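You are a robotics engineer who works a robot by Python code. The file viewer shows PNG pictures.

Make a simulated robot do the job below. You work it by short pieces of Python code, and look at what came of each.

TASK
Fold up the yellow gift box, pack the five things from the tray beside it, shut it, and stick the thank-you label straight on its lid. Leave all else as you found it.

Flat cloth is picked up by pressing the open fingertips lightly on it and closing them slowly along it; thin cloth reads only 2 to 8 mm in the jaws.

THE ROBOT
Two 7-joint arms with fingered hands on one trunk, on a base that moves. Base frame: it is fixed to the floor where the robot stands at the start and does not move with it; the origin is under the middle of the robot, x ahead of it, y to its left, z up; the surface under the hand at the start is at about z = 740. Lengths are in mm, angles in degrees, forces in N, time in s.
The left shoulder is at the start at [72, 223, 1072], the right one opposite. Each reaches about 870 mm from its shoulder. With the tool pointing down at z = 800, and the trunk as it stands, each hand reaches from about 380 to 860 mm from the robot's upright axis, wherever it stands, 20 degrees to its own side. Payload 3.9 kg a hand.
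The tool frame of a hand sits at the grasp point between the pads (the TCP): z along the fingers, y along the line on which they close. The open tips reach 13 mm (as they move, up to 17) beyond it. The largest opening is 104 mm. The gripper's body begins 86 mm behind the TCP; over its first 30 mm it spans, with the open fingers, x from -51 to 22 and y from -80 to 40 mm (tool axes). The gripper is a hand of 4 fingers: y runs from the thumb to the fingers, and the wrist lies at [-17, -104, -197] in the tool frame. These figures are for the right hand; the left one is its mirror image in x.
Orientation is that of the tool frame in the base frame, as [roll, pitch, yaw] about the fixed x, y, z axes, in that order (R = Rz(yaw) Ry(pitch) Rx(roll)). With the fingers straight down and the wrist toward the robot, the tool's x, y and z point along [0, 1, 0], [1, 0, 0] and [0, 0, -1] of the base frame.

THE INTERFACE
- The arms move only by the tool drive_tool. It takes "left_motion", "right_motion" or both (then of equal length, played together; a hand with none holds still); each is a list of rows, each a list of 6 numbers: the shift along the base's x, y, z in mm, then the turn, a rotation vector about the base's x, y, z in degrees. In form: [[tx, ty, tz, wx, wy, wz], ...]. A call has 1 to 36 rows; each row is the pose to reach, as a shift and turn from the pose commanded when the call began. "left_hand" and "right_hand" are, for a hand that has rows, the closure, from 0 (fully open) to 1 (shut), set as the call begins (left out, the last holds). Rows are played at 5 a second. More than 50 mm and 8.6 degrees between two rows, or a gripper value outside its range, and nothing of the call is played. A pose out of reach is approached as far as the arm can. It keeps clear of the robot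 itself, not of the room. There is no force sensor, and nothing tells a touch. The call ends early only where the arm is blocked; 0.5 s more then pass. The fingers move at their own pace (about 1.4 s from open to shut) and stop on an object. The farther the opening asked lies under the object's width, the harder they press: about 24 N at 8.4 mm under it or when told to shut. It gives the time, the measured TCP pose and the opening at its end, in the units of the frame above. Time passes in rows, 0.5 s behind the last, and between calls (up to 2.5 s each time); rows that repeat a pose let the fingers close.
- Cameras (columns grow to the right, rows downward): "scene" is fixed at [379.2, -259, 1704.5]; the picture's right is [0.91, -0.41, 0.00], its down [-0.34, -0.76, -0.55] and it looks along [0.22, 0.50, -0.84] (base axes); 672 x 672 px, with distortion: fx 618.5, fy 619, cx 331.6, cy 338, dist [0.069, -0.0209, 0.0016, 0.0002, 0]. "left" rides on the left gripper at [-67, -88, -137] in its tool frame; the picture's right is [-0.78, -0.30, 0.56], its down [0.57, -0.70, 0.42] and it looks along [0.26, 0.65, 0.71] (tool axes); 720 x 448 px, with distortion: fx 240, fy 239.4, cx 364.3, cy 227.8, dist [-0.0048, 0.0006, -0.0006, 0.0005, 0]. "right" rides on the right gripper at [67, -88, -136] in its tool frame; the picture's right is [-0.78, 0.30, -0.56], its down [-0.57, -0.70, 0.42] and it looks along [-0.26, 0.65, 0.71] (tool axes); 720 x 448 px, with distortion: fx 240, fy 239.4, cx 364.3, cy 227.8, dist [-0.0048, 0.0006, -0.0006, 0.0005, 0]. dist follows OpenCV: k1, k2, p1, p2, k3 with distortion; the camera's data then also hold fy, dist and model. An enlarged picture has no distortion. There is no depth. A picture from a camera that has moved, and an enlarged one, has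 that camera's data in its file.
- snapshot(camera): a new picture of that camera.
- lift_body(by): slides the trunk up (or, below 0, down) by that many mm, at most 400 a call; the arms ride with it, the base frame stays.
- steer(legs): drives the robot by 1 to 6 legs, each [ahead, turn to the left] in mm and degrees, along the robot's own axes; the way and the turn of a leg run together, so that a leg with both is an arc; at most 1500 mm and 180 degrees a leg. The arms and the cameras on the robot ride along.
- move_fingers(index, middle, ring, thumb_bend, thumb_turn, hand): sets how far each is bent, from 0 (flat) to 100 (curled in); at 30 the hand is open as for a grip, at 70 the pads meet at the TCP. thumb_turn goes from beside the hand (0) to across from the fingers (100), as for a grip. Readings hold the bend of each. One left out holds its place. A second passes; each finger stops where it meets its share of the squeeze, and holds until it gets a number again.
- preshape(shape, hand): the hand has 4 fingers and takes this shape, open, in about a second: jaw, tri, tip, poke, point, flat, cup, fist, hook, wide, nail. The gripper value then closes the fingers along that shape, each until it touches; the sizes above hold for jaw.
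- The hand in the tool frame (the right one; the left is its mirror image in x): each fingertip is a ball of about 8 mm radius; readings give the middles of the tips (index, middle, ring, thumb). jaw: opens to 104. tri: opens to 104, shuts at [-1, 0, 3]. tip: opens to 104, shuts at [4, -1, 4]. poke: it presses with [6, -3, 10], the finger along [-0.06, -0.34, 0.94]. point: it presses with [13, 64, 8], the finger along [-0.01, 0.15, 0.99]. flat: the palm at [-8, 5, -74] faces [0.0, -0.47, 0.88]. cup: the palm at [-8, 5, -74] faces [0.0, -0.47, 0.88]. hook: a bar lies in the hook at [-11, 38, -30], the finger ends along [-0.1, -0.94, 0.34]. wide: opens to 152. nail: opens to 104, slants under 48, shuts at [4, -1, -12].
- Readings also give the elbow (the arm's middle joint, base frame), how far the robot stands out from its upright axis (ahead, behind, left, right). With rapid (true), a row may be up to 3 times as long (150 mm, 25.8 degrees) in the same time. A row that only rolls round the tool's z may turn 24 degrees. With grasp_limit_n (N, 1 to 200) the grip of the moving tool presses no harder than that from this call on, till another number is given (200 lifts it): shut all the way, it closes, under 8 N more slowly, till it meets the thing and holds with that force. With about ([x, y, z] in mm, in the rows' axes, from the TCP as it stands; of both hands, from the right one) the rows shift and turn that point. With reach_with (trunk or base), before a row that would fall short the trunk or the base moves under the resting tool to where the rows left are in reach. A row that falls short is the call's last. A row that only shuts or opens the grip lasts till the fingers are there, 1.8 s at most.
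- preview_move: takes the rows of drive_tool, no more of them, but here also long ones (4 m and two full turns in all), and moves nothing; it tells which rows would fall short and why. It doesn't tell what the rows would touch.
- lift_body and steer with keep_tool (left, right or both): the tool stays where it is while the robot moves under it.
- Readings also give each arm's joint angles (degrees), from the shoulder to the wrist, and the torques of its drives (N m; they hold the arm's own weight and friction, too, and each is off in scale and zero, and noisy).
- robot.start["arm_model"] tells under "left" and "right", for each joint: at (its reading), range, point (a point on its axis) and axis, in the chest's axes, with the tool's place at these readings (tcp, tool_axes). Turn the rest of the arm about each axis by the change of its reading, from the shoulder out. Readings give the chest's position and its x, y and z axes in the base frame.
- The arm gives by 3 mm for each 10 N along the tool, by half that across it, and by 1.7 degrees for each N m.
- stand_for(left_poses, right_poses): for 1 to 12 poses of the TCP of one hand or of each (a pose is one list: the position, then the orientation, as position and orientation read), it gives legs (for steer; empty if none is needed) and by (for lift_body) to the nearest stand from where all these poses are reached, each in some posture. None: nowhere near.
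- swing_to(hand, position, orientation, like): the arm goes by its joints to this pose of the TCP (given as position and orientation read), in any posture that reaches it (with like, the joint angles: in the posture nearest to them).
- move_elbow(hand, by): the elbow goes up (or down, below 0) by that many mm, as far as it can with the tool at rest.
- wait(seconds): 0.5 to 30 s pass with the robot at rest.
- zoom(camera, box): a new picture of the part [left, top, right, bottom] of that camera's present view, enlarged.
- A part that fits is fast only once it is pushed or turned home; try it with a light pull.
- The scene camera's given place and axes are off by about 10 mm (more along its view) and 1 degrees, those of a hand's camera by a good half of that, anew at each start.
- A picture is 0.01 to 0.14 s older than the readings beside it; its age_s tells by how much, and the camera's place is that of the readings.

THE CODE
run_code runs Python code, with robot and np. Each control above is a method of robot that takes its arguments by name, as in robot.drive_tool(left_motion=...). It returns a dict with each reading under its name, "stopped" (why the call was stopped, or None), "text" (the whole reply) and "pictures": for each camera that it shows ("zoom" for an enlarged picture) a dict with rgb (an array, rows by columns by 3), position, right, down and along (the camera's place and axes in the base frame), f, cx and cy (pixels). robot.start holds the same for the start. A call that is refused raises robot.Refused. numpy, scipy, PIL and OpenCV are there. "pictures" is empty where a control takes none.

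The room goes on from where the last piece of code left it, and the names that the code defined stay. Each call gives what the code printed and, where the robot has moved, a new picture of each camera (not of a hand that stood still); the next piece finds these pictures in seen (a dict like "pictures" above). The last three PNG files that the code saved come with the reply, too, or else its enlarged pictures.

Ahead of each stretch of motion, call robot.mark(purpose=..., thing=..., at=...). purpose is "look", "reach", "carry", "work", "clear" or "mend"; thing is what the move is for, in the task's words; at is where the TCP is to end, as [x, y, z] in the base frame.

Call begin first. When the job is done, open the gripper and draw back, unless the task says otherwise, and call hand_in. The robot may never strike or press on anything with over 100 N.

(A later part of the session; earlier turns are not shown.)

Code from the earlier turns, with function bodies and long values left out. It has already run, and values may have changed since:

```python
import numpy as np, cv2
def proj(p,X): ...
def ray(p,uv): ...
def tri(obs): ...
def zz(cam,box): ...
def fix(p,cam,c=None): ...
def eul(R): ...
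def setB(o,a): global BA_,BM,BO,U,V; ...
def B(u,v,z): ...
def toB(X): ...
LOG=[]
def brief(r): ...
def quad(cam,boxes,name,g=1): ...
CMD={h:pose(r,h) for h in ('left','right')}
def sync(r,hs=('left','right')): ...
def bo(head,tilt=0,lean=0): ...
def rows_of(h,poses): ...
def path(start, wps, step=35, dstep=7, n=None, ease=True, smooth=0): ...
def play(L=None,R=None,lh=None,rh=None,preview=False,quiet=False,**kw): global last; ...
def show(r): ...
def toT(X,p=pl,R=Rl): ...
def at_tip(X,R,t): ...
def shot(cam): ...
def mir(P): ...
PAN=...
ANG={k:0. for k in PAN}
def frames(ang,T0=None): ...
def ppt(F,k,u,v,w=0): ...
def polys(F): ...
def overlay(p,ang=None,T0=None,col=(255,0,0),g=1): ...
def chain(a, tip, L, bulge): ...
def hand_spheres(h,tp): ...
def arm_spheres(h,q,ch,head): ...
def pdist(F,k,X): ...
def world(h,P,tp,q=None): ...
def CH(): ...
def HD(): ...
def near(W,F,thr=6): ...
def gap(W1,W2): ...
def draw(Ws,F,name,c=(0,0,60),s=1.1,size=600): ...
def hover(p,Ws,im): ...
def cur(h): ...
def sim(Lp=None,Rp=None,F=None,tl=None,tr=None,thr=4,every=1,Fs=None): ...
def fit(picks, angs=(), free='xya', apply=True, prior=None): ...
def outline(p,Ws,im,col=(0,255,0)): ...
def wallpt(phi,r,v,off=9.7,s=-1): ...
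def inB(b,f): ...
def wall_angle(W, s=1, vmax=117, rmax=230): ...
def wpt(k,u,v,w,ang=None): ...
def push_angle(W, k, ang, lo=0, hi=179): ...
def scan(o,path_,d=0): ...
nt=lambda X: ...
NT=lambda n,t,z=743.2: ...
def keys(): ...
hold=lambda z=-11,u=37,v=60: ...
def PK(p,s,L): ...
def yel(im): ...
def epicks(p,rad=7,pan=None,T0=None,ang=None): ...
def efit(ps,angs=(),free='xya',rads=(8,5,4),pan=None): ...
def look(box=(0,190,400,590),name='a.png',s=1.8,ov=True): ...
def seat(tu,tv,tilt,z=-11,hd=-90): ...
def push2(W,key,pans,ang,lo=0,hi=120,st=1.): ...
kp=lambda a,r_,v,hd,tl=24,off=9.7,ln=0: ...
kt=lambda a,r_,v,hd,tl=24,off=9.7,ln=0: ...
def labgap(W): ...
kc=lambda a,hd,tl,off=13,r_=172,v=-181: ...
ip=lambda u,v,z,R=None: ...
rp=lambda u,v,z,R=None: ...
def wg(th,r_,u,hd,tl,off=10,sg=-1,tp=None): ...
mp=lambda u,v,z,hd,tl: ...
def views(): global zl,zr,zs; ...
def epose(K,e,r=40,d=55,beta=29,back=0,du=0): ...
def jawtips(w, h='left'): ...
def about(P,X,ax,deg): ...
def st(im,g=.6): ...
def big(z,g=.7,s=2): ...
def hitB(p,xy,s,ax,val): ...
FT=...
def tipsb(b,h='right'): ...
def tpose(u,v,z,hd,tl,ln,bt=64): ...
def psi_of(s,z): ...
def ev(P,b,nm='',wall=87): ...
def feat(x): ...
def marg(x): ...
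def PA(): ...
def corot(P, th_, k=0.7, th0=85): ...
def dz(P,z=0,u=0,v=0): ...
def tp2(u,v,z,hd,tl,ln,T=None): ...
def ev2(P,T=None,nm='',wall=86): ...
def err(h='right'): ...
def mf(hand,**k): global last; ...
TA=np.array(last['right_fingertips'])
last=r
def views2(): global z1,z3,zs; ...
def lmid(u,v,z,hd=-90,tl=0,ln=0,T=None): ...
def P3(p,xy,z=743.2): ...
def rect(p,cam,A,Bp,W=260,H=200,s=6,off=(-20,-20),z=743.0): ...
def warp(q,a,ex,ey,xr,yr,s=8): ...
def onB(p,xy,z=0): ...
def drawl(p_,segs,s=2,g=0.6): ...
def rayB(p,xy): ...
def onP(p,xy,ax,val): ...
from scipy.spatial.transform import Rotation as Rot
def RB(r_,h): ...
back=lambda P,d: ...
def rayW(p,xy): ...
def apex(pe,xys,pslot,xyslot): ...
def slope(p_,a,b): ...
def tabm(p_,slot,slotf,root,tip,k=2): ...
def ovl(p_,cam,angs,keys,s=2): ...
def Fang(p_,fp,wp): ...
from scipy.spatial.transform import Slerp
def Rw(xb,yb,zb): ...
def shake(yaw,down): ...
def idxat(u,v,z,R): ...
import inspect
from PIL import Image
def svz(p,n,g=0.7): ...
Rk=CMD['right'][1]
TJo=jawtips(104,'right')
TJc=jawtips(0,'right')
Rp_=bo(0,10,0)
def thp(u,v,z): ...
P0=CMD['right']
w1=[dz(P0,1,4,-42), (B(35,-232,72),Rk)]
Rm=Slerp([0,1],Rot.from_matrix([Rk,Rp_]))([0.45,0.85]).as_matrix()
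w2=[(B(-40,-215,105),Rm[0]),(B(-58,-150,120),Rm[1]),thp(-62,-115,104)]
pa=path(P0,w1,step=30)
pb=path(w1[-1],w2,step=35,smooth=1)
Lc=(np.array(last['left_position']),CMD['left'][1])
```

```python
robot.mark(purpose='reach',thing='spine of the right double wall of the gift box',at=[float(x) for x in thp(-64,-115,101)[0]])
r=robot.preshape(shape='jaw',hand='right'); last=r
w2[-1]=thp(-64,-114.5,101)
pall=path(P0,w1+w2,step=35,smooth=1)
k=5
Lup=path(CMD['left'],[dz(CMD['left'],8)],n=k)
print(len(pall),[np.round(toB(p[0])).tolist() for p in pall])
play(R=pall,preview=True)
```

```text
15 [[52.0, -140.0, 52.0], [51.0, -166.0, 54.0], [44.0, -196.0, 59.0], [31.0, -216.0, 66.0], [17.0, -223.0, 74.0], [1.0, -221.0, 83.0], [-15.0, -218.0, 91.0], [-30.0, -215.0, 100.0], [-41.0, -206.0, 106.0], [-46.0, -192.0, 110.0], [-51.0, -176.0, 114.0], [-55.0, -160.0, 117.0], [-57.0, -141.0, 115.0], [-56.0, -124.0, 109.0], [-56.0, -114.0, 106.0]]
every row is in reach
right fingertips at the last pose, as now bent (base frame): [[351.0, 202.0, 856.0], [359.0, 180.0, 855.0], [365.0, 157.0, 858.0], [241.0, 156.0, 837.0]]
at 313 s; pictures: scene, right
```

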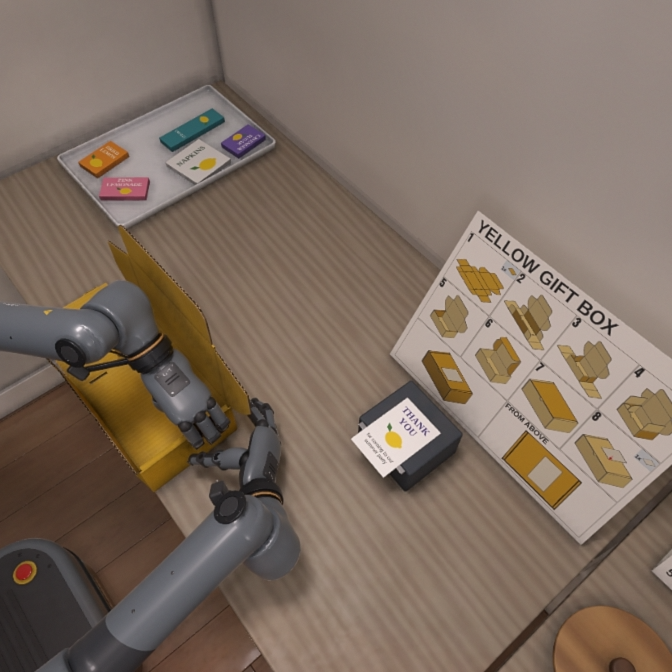

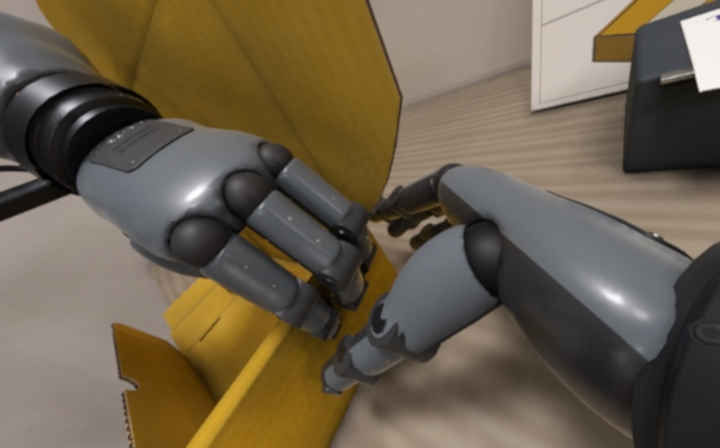

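```python
Lup=path(CMD['left'],[dz(CMD['left'],8)],n=4)
play(L=Lup,R=pall[:4],quiet=True)
play(R=pall[4:]+[pall[-1]],rh=1.0)
print(err('left'),err('right'))
def thB(h='right',r=None):
    r=r or last
    p=np.array(r[h+'_position']); R=Rot.from_euler('xyz',r[h+'_orientation'],degrees=True).as_matrix()
    return np.array([toB(p+R@np.array(t)) for t in r[h+'_fingertips']])
print(thB('right'),thB('left'))
svz(zz('left',[400,110,560,290]),'za.png')
svz(zz('right',[200,200,500,400]),'zb.png')
svz(zz('left',[370,270,440,314]),'zc.png')
```

```text
t=318.2 stopped=None base=[-190.6, 167.4, 15.5] chest=[-195.1, 168.7, 1141.7]
 left B[  16.43 -110.3    65.3 ] w=7.2 bend=[66.0, 65.0, 64.0, 72.0, 100.0] q=[44, 15, -45, 87, 62, -65, -31] elbow=[27.9, 486.5, 952.3]
 right B[ -54.83 -115.07  105.4 ] w=19.5 bend=[64.0, 65.0, 63.0, 60.0, 100.0] q=[1, 31, -37, 134, -9, -81, 47] elbow=[-3.8, -144.7, 886.2]
   left err [-1.65  1.71  8.3 ] [-0.38 -0.32 -0.25] tips [[10.1, -123.6, 61.8], [28.7, -123.6, 64.9], [47.7, -125.9, 68.1], [17.5, -104.6, 63.0]]
   right err [ 0.83 -0.57 -0.12] [-0.2  -0.2  -0.16] tips [[-38.5, -107.1, 104.4], [-39.8, -125.7, 103.3], [-38.0, -146.3, 109.0], [-75.8, -114.7, 98.6]]
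(array([-1.65,  1.71,  8.3 ]), np.float64(0.560542105622044)) (array([ 0.83, -0.57, -0.12]), np.float64(0.32708122899266756))
[[ -38.48 -107.12  104.45]
 [ -39.83 -125.72  103.26]
 [ -37.96 -146.3   108.97]
 [ -75.85 -114.73   98.57]] [[  10.13 -123.62   61.84]
 [  28.65 -123.59   64.91]
 [  47.71 -125.94   68.07]
 [  17.49 -104.55   63.01]]
at 319 s; pictures: scene, right, za.png, zb.png, zc.png
```

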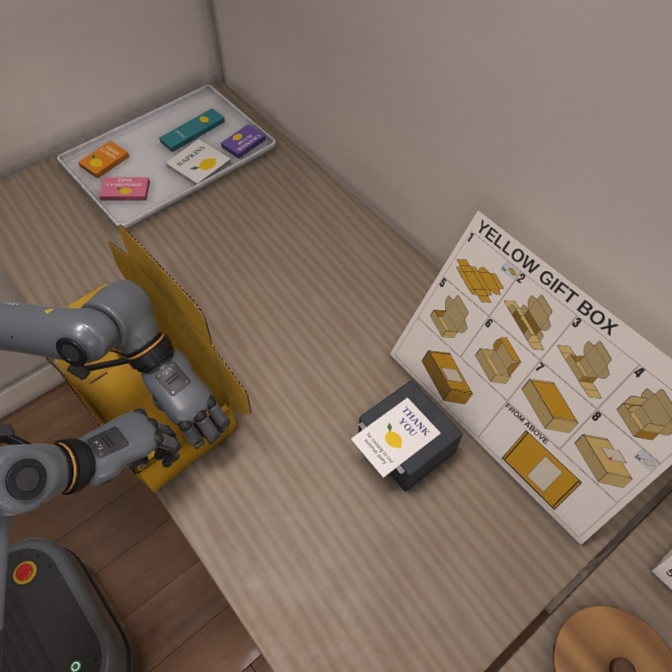

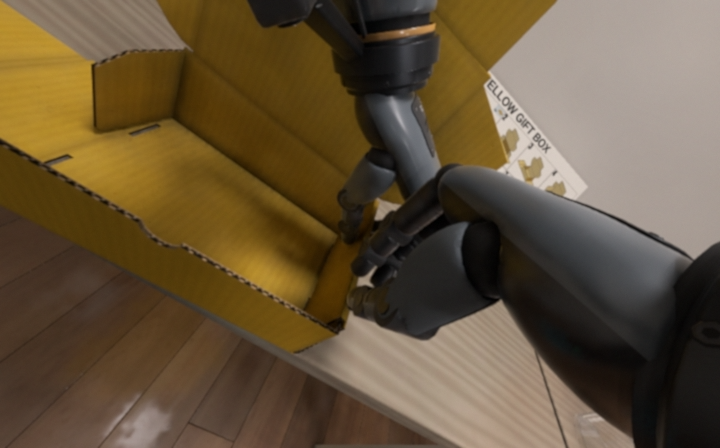

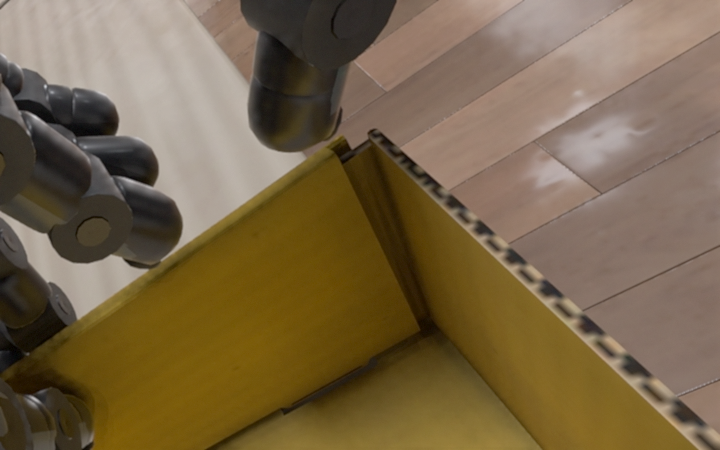

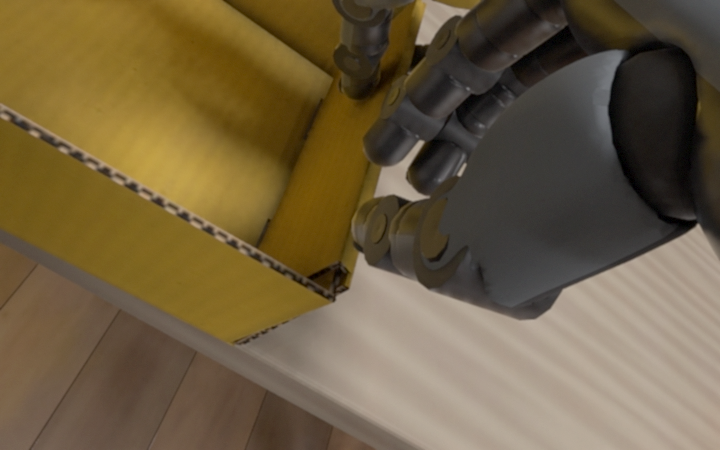

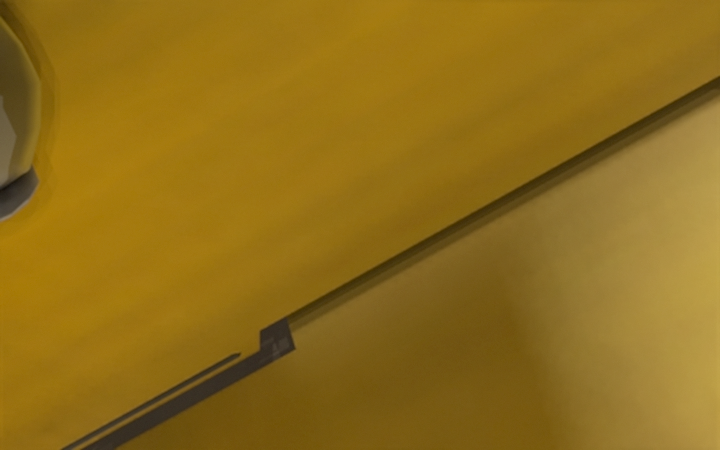

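```python
zl=fix(zz('left',[430,130,510,190]),'left'); zr=fix(zz('right',[320,270,400,345]),'right')
svz(zl,'za.png',0.55); svz(zr,'zb.png',0.5)
print(zl['rgb'].shape,zr['rgb'].shape)
```

```text
(450, 720, 3) (450, 720, 3)
at 319 s; pictures: za.png, zb.png
```

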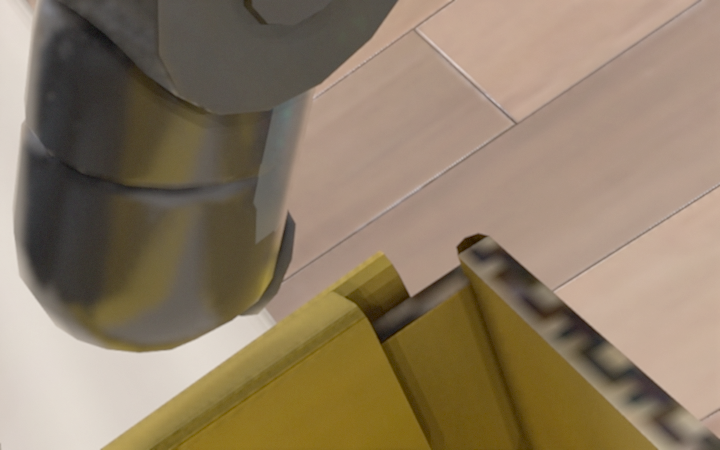

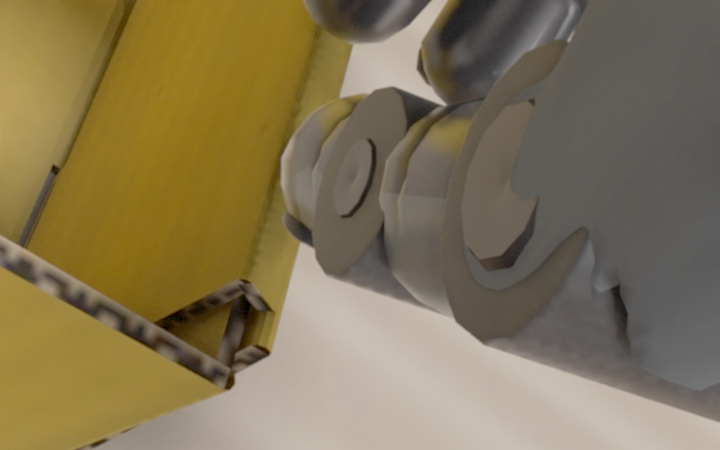

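```python
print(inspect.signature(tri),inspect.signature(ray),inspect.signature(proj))
def tri2(p1,a,p2,b):
    def rr(p,xy):
        d=np.array(p['along'])+np.array(p['right'])*(xy[0]-p['cx'])/p['f']+np.array(p['down'])*(xy[1]-p['cy'])/p['f']
        return np.array(p['position'],float),d/np.linalg.norm(d)
    o1,d1=rr(p1,a);o2,d2=rr(p2,b)
    t=np.linalg.lstsq(np.c_[d1,-d2],o2-o1,rcond=None)[0]
    X1=o1+t[0]*d1;X2=o2+t[1]*d2
    return toB((X1+X2)/2),np.linalg.norm(X1-X2),t
print('apex',tri2(zl,(338,296),zr,(245,281)))
print('walltop',tri2(zl,(382,253),zr,(270,350)))
print('thumb',tri2(zl,(145,228),zr,(352,170)))
print('Fcorner',tri2(zl,(478,240),zr,(230,380)))
print(zl['f'],zr['f'])
```

```text
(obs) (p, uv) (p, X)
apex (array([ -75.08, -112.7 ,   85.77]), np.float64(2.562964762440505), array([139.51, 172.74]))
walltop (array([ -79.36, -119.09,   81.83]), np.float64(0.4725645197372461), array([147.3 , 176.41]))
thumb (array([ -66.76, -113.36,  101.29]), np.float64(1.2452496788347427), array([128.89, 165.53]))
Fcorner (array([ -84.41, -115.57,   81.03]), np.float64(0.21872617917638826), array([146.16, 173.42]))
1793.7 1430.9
at 319 s; pictures: none, as the robot has not moved
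```

```python
robot.mark(purpose='work',thing='right double wall of the gift box: press its tabs into the slots',at=[float(x) for x in dz(CMD['right'],-21,3,-0.7)[0]])
Ph=CMD['right']
pp=path(Ph,[dz(Ph,-6,3,-0.7),dz(Ph,-21,3,-0.7)],n=6)
play(R=pp,rh=1.0,grasp_limit_n=200)
svz(zz('left',[430,130,510,190]),'za.png',0.55); svz(zz('right',[320,255,400,330]),'zb.png',0.5)
svz(zz('left',[370,270,440,314]),'zc.png')
```

```text
t=320.3 stopped=None base=[-190.6, 167.3, 15.5] chest=[-197.6, 169.4, 1142.9]
 left B[  16.21 -110.34   65.1 ] w=7.1 bend=[66.0, 65.0, 64.0, 72.0, 100.0] q=[44, 15, -45, 87, 62, -64, -31] elbow=[27.9, 486.5, 952.3]
 right B[ -53.54 -113.57   95.2 ] w=0.0 bend=[71.0, 71.0, 71.0, 73.0, 100.0] q=[0, 31, -38, 132, -10, -78, 47] elbow=[-8.0, -144.5, 883.6]
   left err [-1.87  1.67  8.1 ] [-0.27 -0.52 -0.25] tips [[9.9, -123.7, 61.6], [28.3, -124.8, 64.3], [47.5, -126.0, 67.9], [17.3, -104.6, 62.8]]
   right err [-0.89  1.63 10.68] [-0.1  -0.8   0.14] tips [[-48.9, -106.1, 91.6], [-50.2, -125.6, 93.4], [-50.0, -143.4, 97.0], [-55.2, -114.1, 94.5]]
at 320 s; pictures: scene, right, za.png, zb.png, zc.png
```

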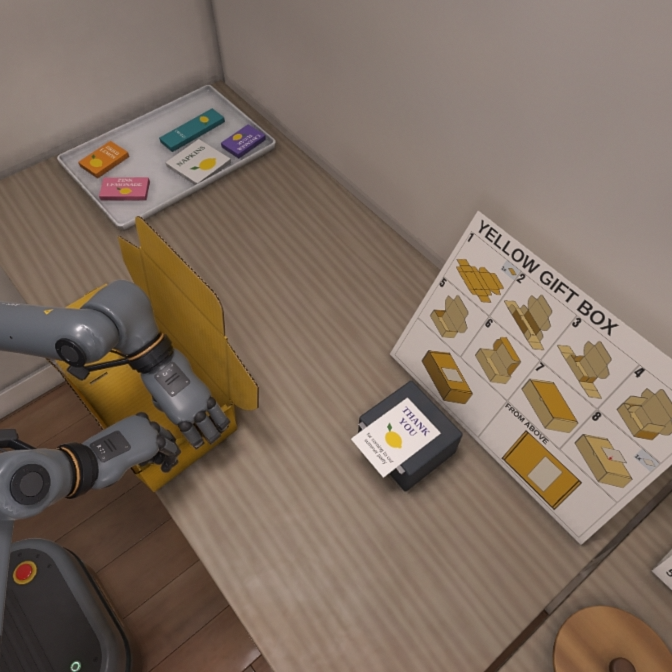

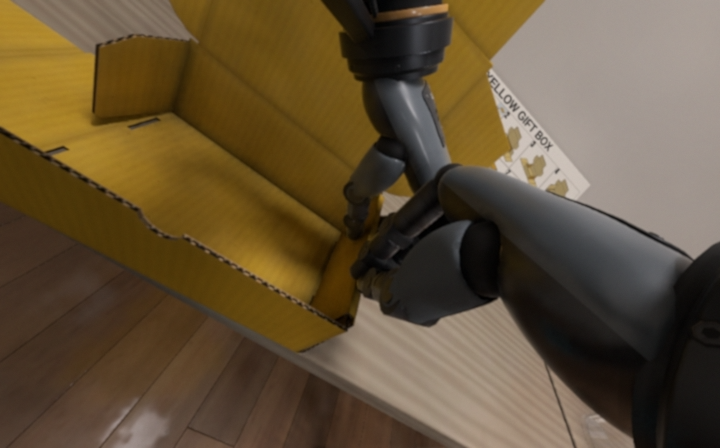

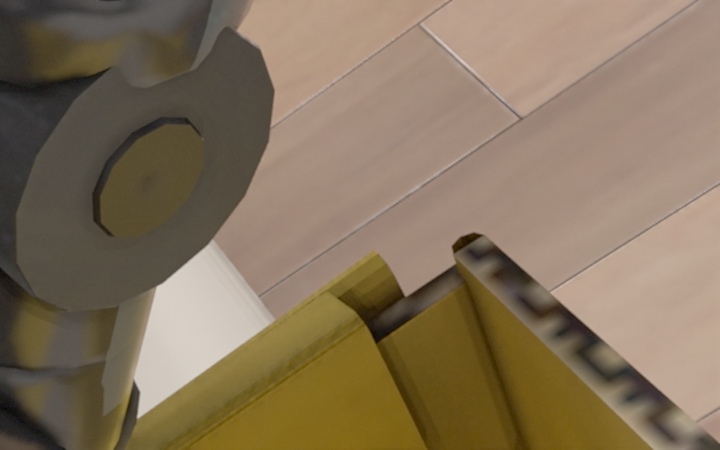

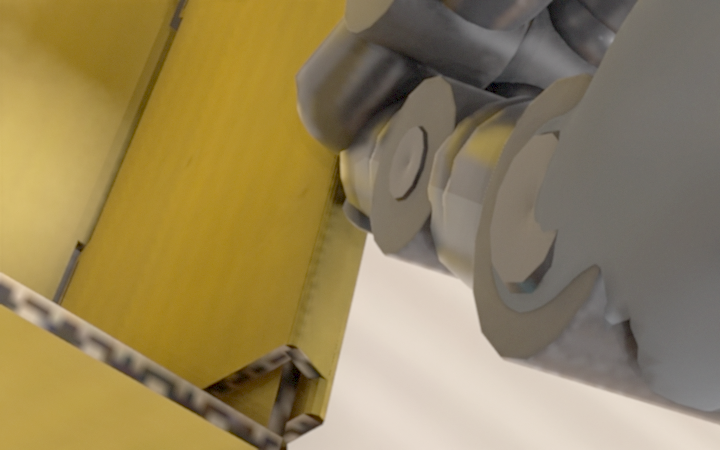

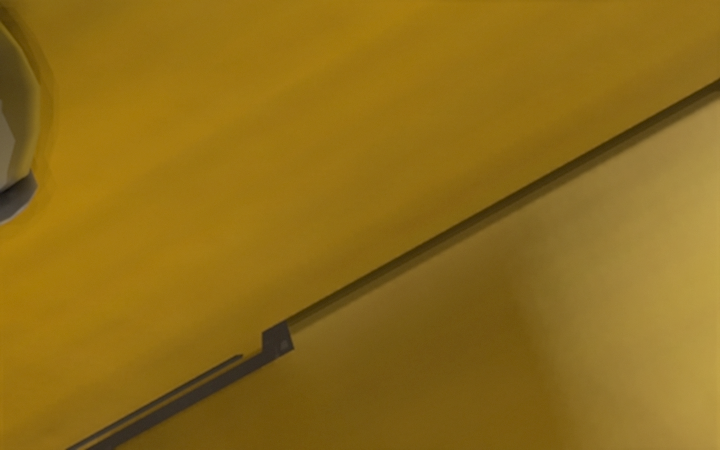

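```python
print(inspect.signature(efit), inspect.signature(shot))
ps=shot('scene'); pr=shot('right'); pl=shot('left')
print(type(ps))
look()
svz(zz('scene',[205,365,275,435]),'zb.png',0.6)
svz(zz('right',[60,10,260,160]),'zc.png',0.6)
```

```text
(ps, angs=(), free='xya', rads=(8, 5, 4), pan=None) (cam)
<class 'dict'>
at 320 s; pictures: a.png, zb.png, zc.png
```

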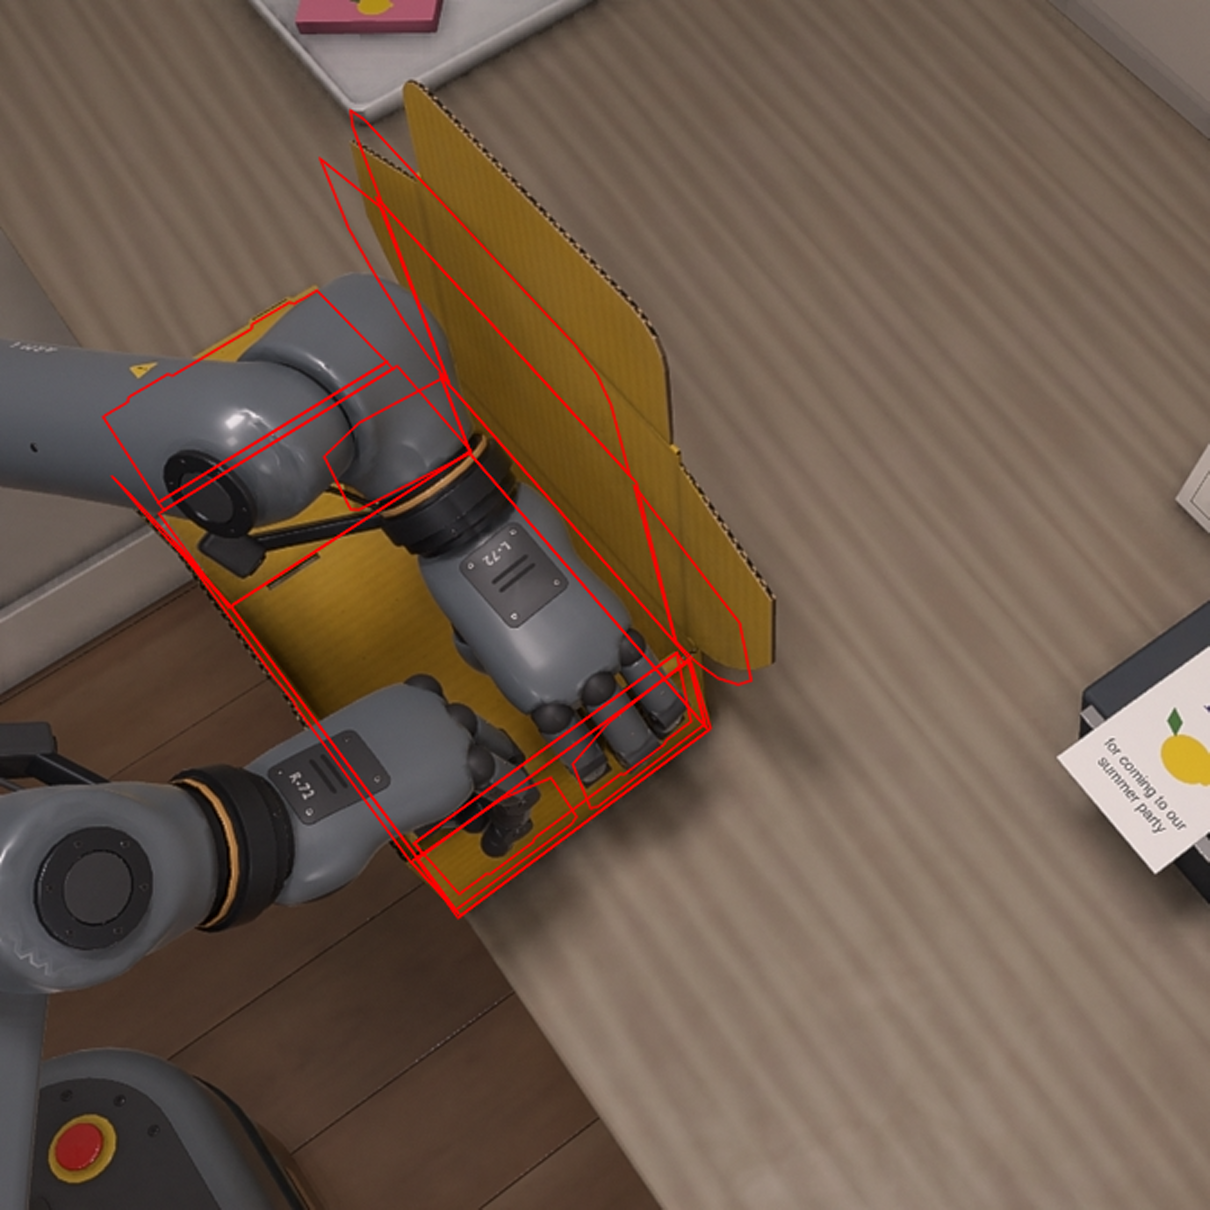

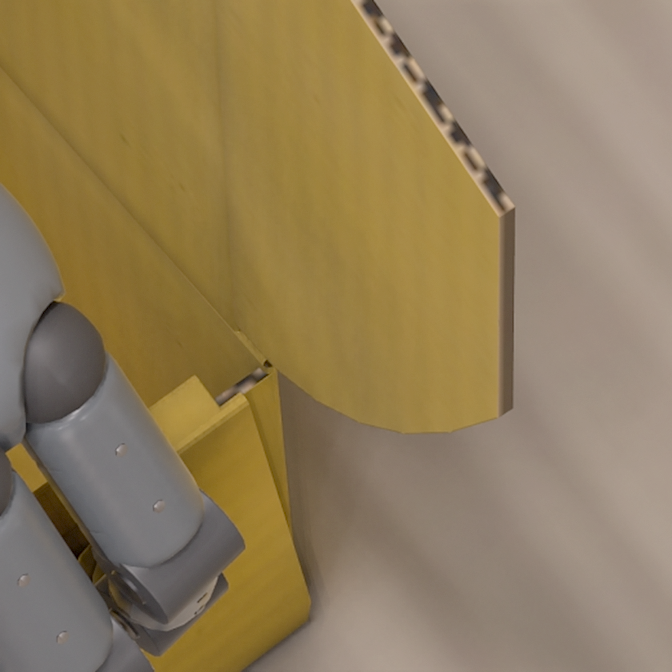

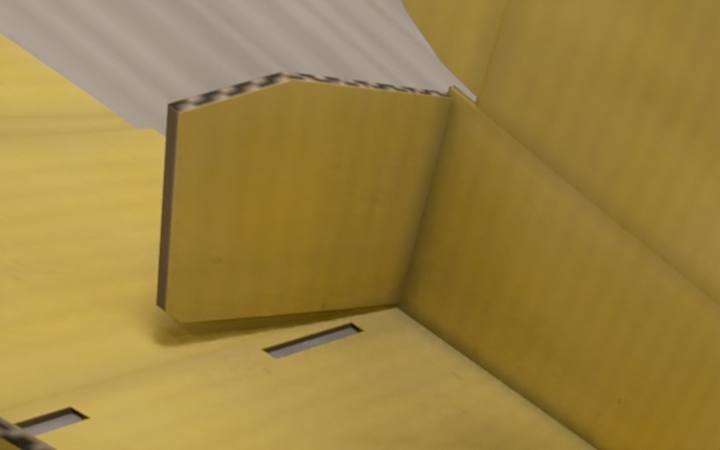

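```python
for k in ['F','K','eLB','eRF','sR','pR','iR']:
    print(k, PAN[k])
z1=fix(zz('right',[280,300,380,362]),'right'); svz(z1,'za.png',0.6)
z2=fix(zz('left',[470,140,560,260]),'left'); svz(z2,'zb.png',0.6)
z3=fix(zz('right',[85,25,205,135]),'right'); svz(z3,'zc.png',0.7)
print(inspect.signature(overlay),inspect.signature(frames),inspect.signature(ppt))
```

```text
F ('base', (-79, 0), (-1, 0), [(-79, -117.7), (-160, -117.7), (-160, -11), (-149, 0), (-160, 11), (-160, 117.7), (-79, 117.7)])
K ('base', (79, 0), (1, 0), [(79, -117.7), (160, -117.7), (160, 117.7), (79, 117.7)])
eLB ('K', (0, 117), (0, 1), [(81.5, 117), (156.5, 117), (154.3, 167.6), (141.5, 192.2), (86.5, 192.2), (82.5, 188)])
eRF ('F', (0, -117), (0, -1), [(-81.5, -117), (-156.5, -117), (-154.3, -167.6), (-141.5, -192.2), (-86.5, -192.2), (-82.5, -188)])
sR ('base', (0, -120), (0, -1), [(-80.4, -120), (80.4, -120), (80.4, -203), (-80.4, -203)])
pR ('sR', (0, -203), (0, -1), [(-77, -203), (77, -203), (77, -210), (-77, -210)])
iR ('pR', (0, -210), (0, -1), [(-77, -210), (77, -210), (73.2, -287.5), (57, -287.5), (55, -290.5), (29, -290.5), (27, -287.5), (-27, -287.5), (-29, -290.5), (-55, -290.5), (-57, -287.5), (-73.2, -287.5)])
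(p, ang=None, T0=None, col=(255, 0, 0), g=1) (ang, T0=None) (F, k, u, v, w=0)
at 320 s; pictures: za.png, zb.png, zc.png
```

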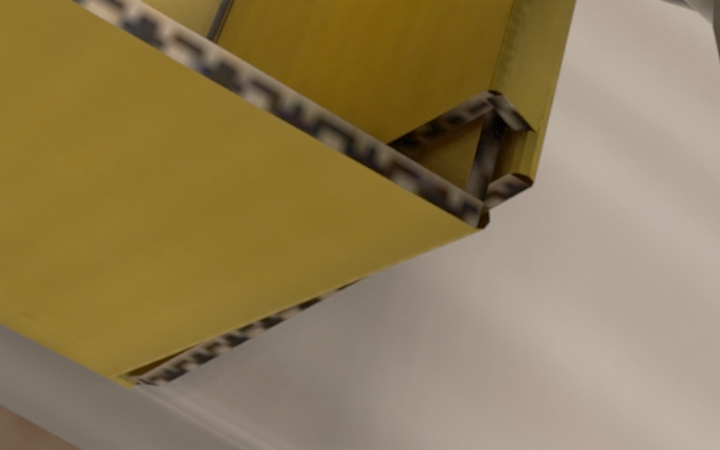

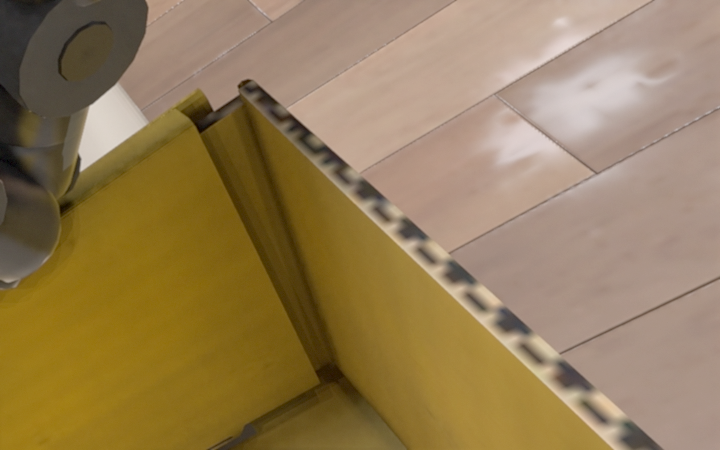

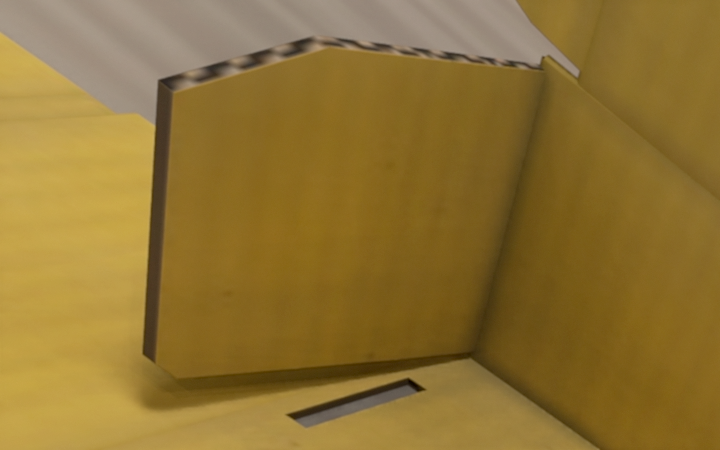

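```python
y1=fix(zz('right',[335,305,365,338]),'right'); svz(y1,'za.png',0.5)
y2=fix(zz('left',[478,148,518,178]),'left'); svz(y2,'zb.png',0.5)
y3=fix(zz('scene',[215,395,245,425]),'scene'); svz(y3,'zc.png',0.6)
```

```text
at 320 s; pictures: za.png, zb.png, zc.png
```

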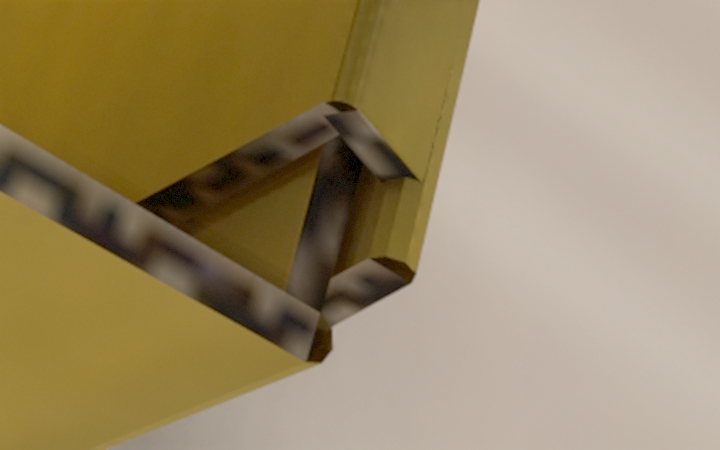

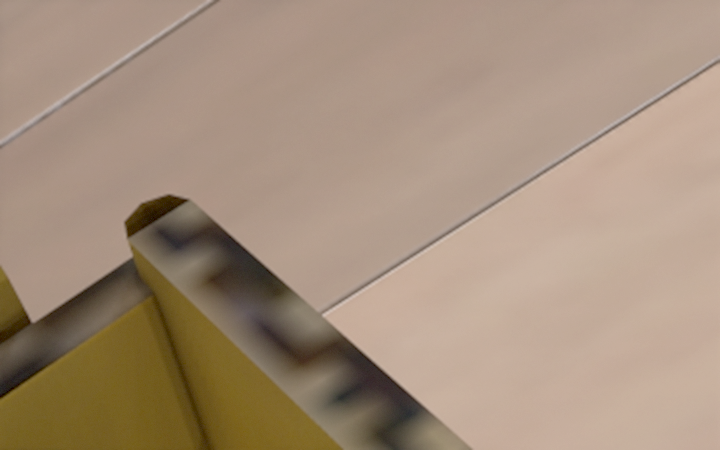

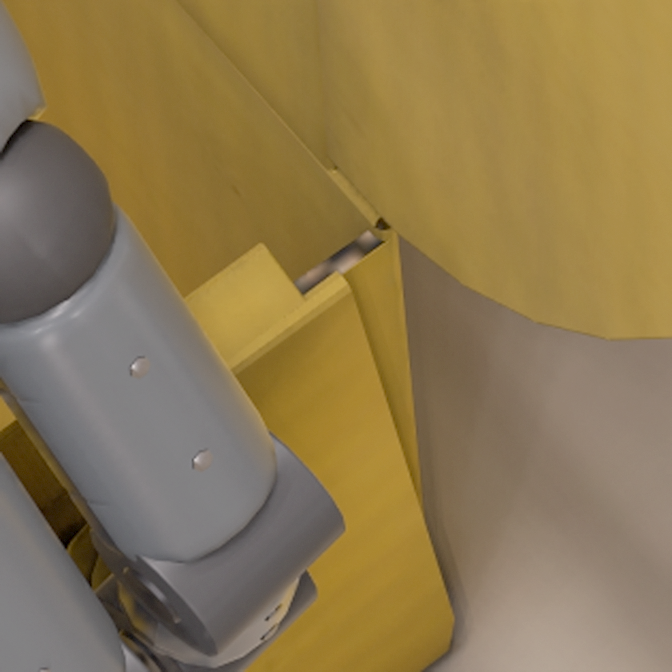

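```python
print('R wall top',onB(y1,(393,270),80.5),'F top',onB(y1,(315,337),80.0),'spine wall end',onB(y1,(398,177),80.5))
u0=onB(y1,(398,177),80.5)[0]
print('apex',onP(y1,(340,114),0,u0))
print('ear',onB(y1,(308,295),77.7),onB(y1,(341,155),77.9))
print('S wall top',onB(y3,(338,282),80.5),'K top',onB(y3,(382,224),80.0),'spine end',onB(y3,(305,293),80.5))
print('ear',onB(y3,(372,240),77.7),onB(y3,(305,283),78.2))
# lower end of F / wall in z1
print('bottom wall end',onB(z1,(140,381),0),'F bottom end',onB(z1,(120,375),0))
```

```text
R wall top [ -78.98 -118.39   80.5 ] F top [ -83.66 -115.48   80.  ] spine wall end [ -74.54 -117.43   80.5 ]
apex [ -74.54 -112.41   82.53]
ear [ -80.66 -115.76   77.7 ] [ -73.43 -115.43   77.9 ]
S wall top [  80.76 -119.14   80.5 ] K top [  87.84 -116.6    80.  ] spine end [  77.64 -117.99   80.5 ]
ear [  86.53 -116.21   77.7 ] [  78.73 -115.95   78.2 ]
bottom wall end [ -77.4  -119.24    0.  ] F bottom end [ -77.81 -116.65    0.  ]
at 320 s; pictures: none, as the robot has not moved
```

```python
ANG.update(F=86.3,K=84.6,sR=89.5)
def midp(u,v,z): return at_tip(B(u,v,z),Rp_,TJc[1])
P0=CMD['right']
wF=[dz(P0,19,-4,0), midp(-100,-108,100), midp(-104,-106,82), midp(-90.5,-106,81)]
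pF=path(P0,wF,step=16,smooth=0)
print(len(pF),[np.round(toB(p[0])).tolist() for p in pF])
def simR(Rp,tr,every=1,thr=4):
    Lc=(np.array(last['left_position']),CMD['left'][1])
    import io,contextlib
    f=io.StringIO()
    with contextlib.redirect_stdout(f): sim([Lc]*len(Rp),Rp,tr=tr,every=every,thr=thr)
    for l in f.getvalue().splitlines():
        if ' L {' in l: l=l[:l.index(' L {')]+l[l.index(' R {'):]
        print(l)
simR(pF,TJc)
play(R=pF,preview=True)
```

```text
9 [[-54.0, -115.0, 90.0], [-56.0, -115.0, 101.0], [-68.0, -111.0, 103.0], [-82.0, -106.0, 103.0], [-95.0, -102.0, 103.0], [-109.0, -97.0, 102.0], [-112.0, -95.0, 88.0], [-105.0, -95.0, 84.0], [-99.0, -95.0, 84.0]]
0 gap (10.6, 'idxP', 'midP')  R {'eRF/midT': 3.0, 'eRF/thT': -0.2, 'sR/midT': -2.3, 'sR/thT': -1.8, 'pR/idxT': -1.8, 'pR/midT': -2.5, 'pR/thM': 3.0, 'pR/thT': -7.5, 'iR/idxT': -3.2, 'iR/midT': 4.0, 'iR/thM': 3.9, 'iR/thT': -7.2}
1 gap (11.3, 'idxP', 'midP')  R {'pR/thT': 0.9, 'iR/thT': 1.9}
2 gap (22.6, 'palm', 'midP')  R {'pR/thT': 3.4, 'iR/thT': 3.9}
3 gap (35.3, 'palm', 'midP')  R {}
4 gap (48.7, 'palm', 'midP')  R {}
5 gap (54.7, 'cam', 'idxP')  R {}
6 gap (57.9, 'cam', 'idxP')  R {}
7 gap (56.5, 'cam', 'idxP')  R {'F/idxT': 1.1, 'F/midM': 3.8, 'F/midT': -0.6, 'pR/midM': 3.5, 'pR/midT': 3.5, 'iR/midM': 3.1, 'iR/midT': 3.1}
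8 gap (55.0, 'cam', 'idxP')  R {'F/idxT': -3.4, 'F/midT': -4.4, 'F/ringT': 1.6, 'eRF/ringT': 3.9, 'sR/ringT': 0.9, 'pR/midM': 1.4, 'pR/midT': 1.2, 'pR/ringT': 2.8, 'iR/midM': 0.9, 'iR/midT': 0.3}
q {'left': array([ 43.99,  14.81, -45.18,  86.38,  61.96, -64.82, -31.04]), 'right': array([ -4.94,  31.1 , -43.89, 135.92, -17.26, -78.81,  50.62])}
every row is in reach
right fingertips at the last pose, as now bent (base frame): [[254.0, 188.0, 823.0], [258.0, 170.0, 824.0], [264.0, 152.0, 827.0], [250.0, 178.0, 825.0]]
at 320 s; pictures: scene
```

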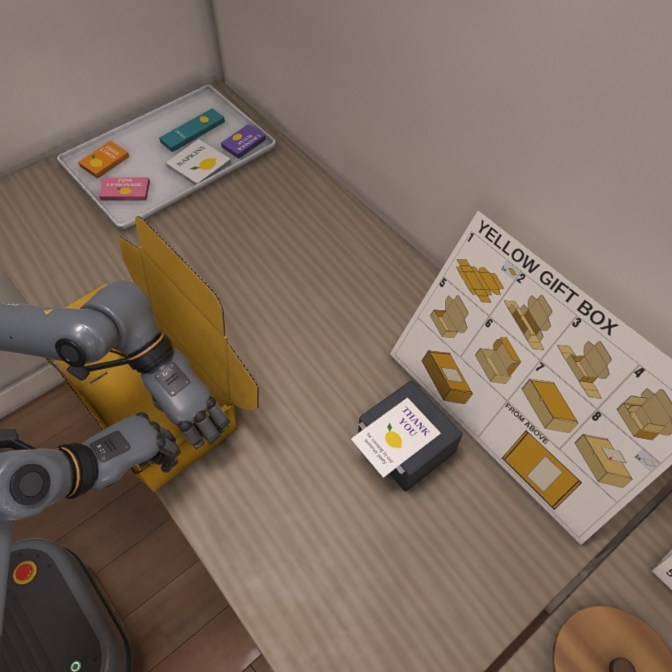

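```python
wF=[dz(P0,19,-4,0), midp(-102,-92,100), midp(-104,-88,82), midp(-89.5,-88,81)]
pF=path(P0,wF,step=16,smooth=0)
simR(pF[3:],TJc)
Lclamp0=CMD['left']
Lin=[dz(Lclamp0,0,0,0)]+path(Lclamp0,[dz(Lclamp0,0,0,3.5)],n=3)
robot.mark(purpose='mend',thing='front wall of the gift box: push it upright so its ear clears the spine',at=[float(x) for x in pF[-1][0]])
play(L=Lin,R=pF)
svz(zz('left',[430,130,530,200]),'za.png',0.55); svz(zz('left',[370,270,440,314]),'zc.png')
```

```text
0 gap (36.5, 'palm', 'midP')  R {}
1 gap (44.3, 'cam', 'idxP')  R {}
2 gap (41.3, 'cam', 'idxP')  R {}
3 gap (43.3, 'cam', 'idxP')  R {}
4 gap (41.2, 'cam', 'idxP')  R {'F/idxT': 0.7, 'F/midM': 3.8, 'F/midT': -1.0, 'F/ringT': 2.5}
5 gap (39.3, 'cam', 'idxP')  R {'F/idxT': -4.4, 'F/midT': -4.5, 'F/ringT': -2.2, 'pR/ringM': 3.1, 'pR/ringT': 2.0, 'iR/ringM': 3.1, 'iR/ringT': 1.6}
q {'left': array([ 43.99,  14.81, -45.18,  86.38,  61.96, -64.82, -31.04]), 'right': array([ -2.78,  28.83, -46.56, 134.26, -19.06, -80.64,  51.59])}
t=322.6 stopped=None base=[-190.6, 167.3, 15.5] chest=[-194.6, 168.2, 1142.2]
 left B[  17.17 -110.63   64.3 ] w=6.9 bend=[66.0, 65.0, 63.0, 72.0, 100.0] q=[43, 15, -45, 88, 62, -64, -31] elbow=[26.7, 489.3, 952.4]
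 right B[-98.09 -76.85  83.8 ] w=0.0 bend=[71.0, 72.0, 71.0, 74.0, 100.0] q=[-4, 28, -47, 134, -20, -81, 51] elbow=[-33.2, -140.4, 875.8]
   left err [-0.91 -2.11  7.3 ] [-0.57 -0.44 -0.06] tips [[10.9, -124.0, 60.9], [28.5, -124.7, 62.3], [48.5, -126.2, 67.2], [17.7, -105.9, 61.9]]
   right err [-0.01  0.15  0.25] [-0.1  -0.1  -0.06] tips [[-94.3, -69.7, 80.7], [-95.1, -87.8, 81.1], [-94.7, -106.7, 85.6], [-100.5, -77.8, 82.9]]
at 323 s; pictures: scene, right, za.png, zc.png
```

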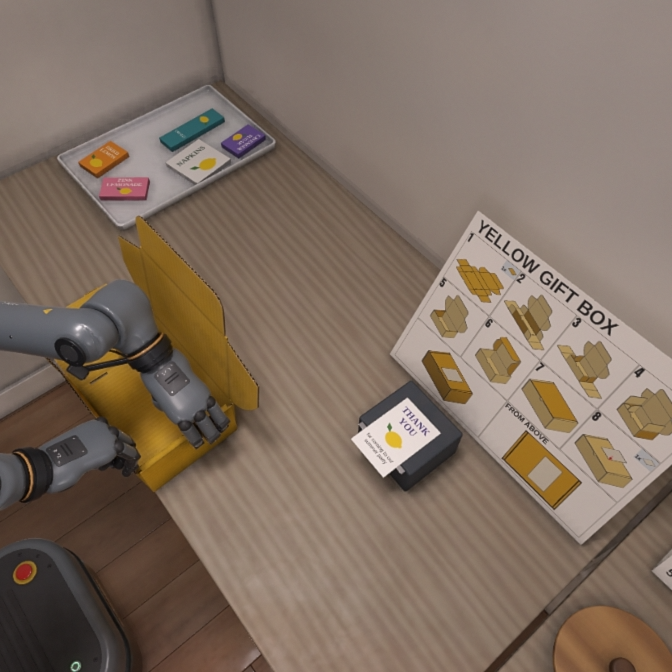

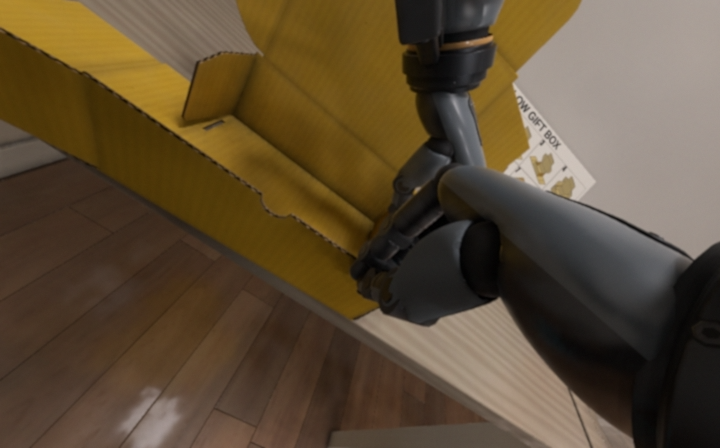

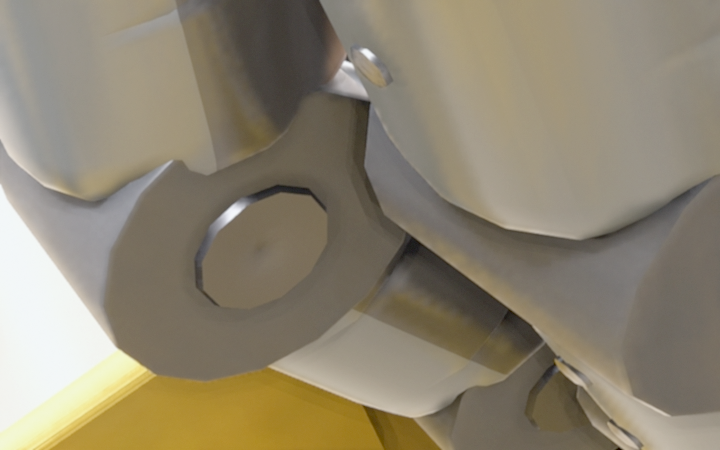

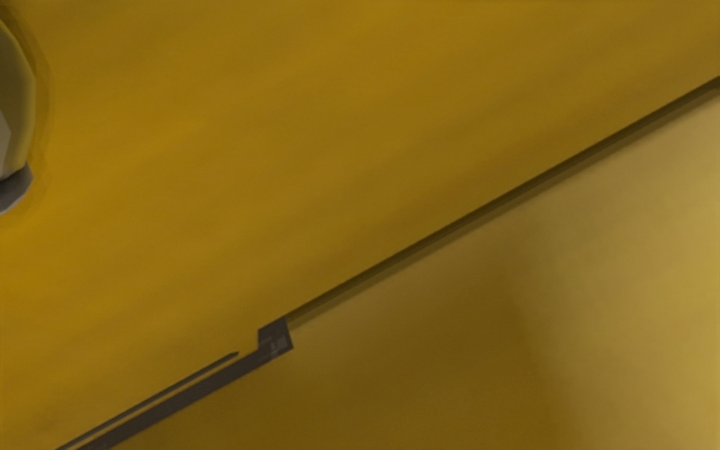

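```python
pl2=shot('left')
def cropcmp(p1,p2,box,s=5,name='za.png'):
    a=[Image.fromarray((255*(p['rgb']/255.)**0.7).astype(np.uint8)).crop(box).resize(((box[2]-box[0])*s,(box[3]-box[1])*s),Image.BICUBIC) for p in (p1,p2)]
    im=Image.new('RGB',(a[0].width*2,a[0].height)); im.paste(a[0],(0,0)); im.paste(a[1],(a[0].width,0)); im.save('/tmp/'+name)
cropcmp(pl,pl2,(600,260,720,400),5)
Image.fromarray(pl2['rgb']).save('/tmp/zb.png')
```

```text
at 323 s; pictures: za.png, zb.png
```

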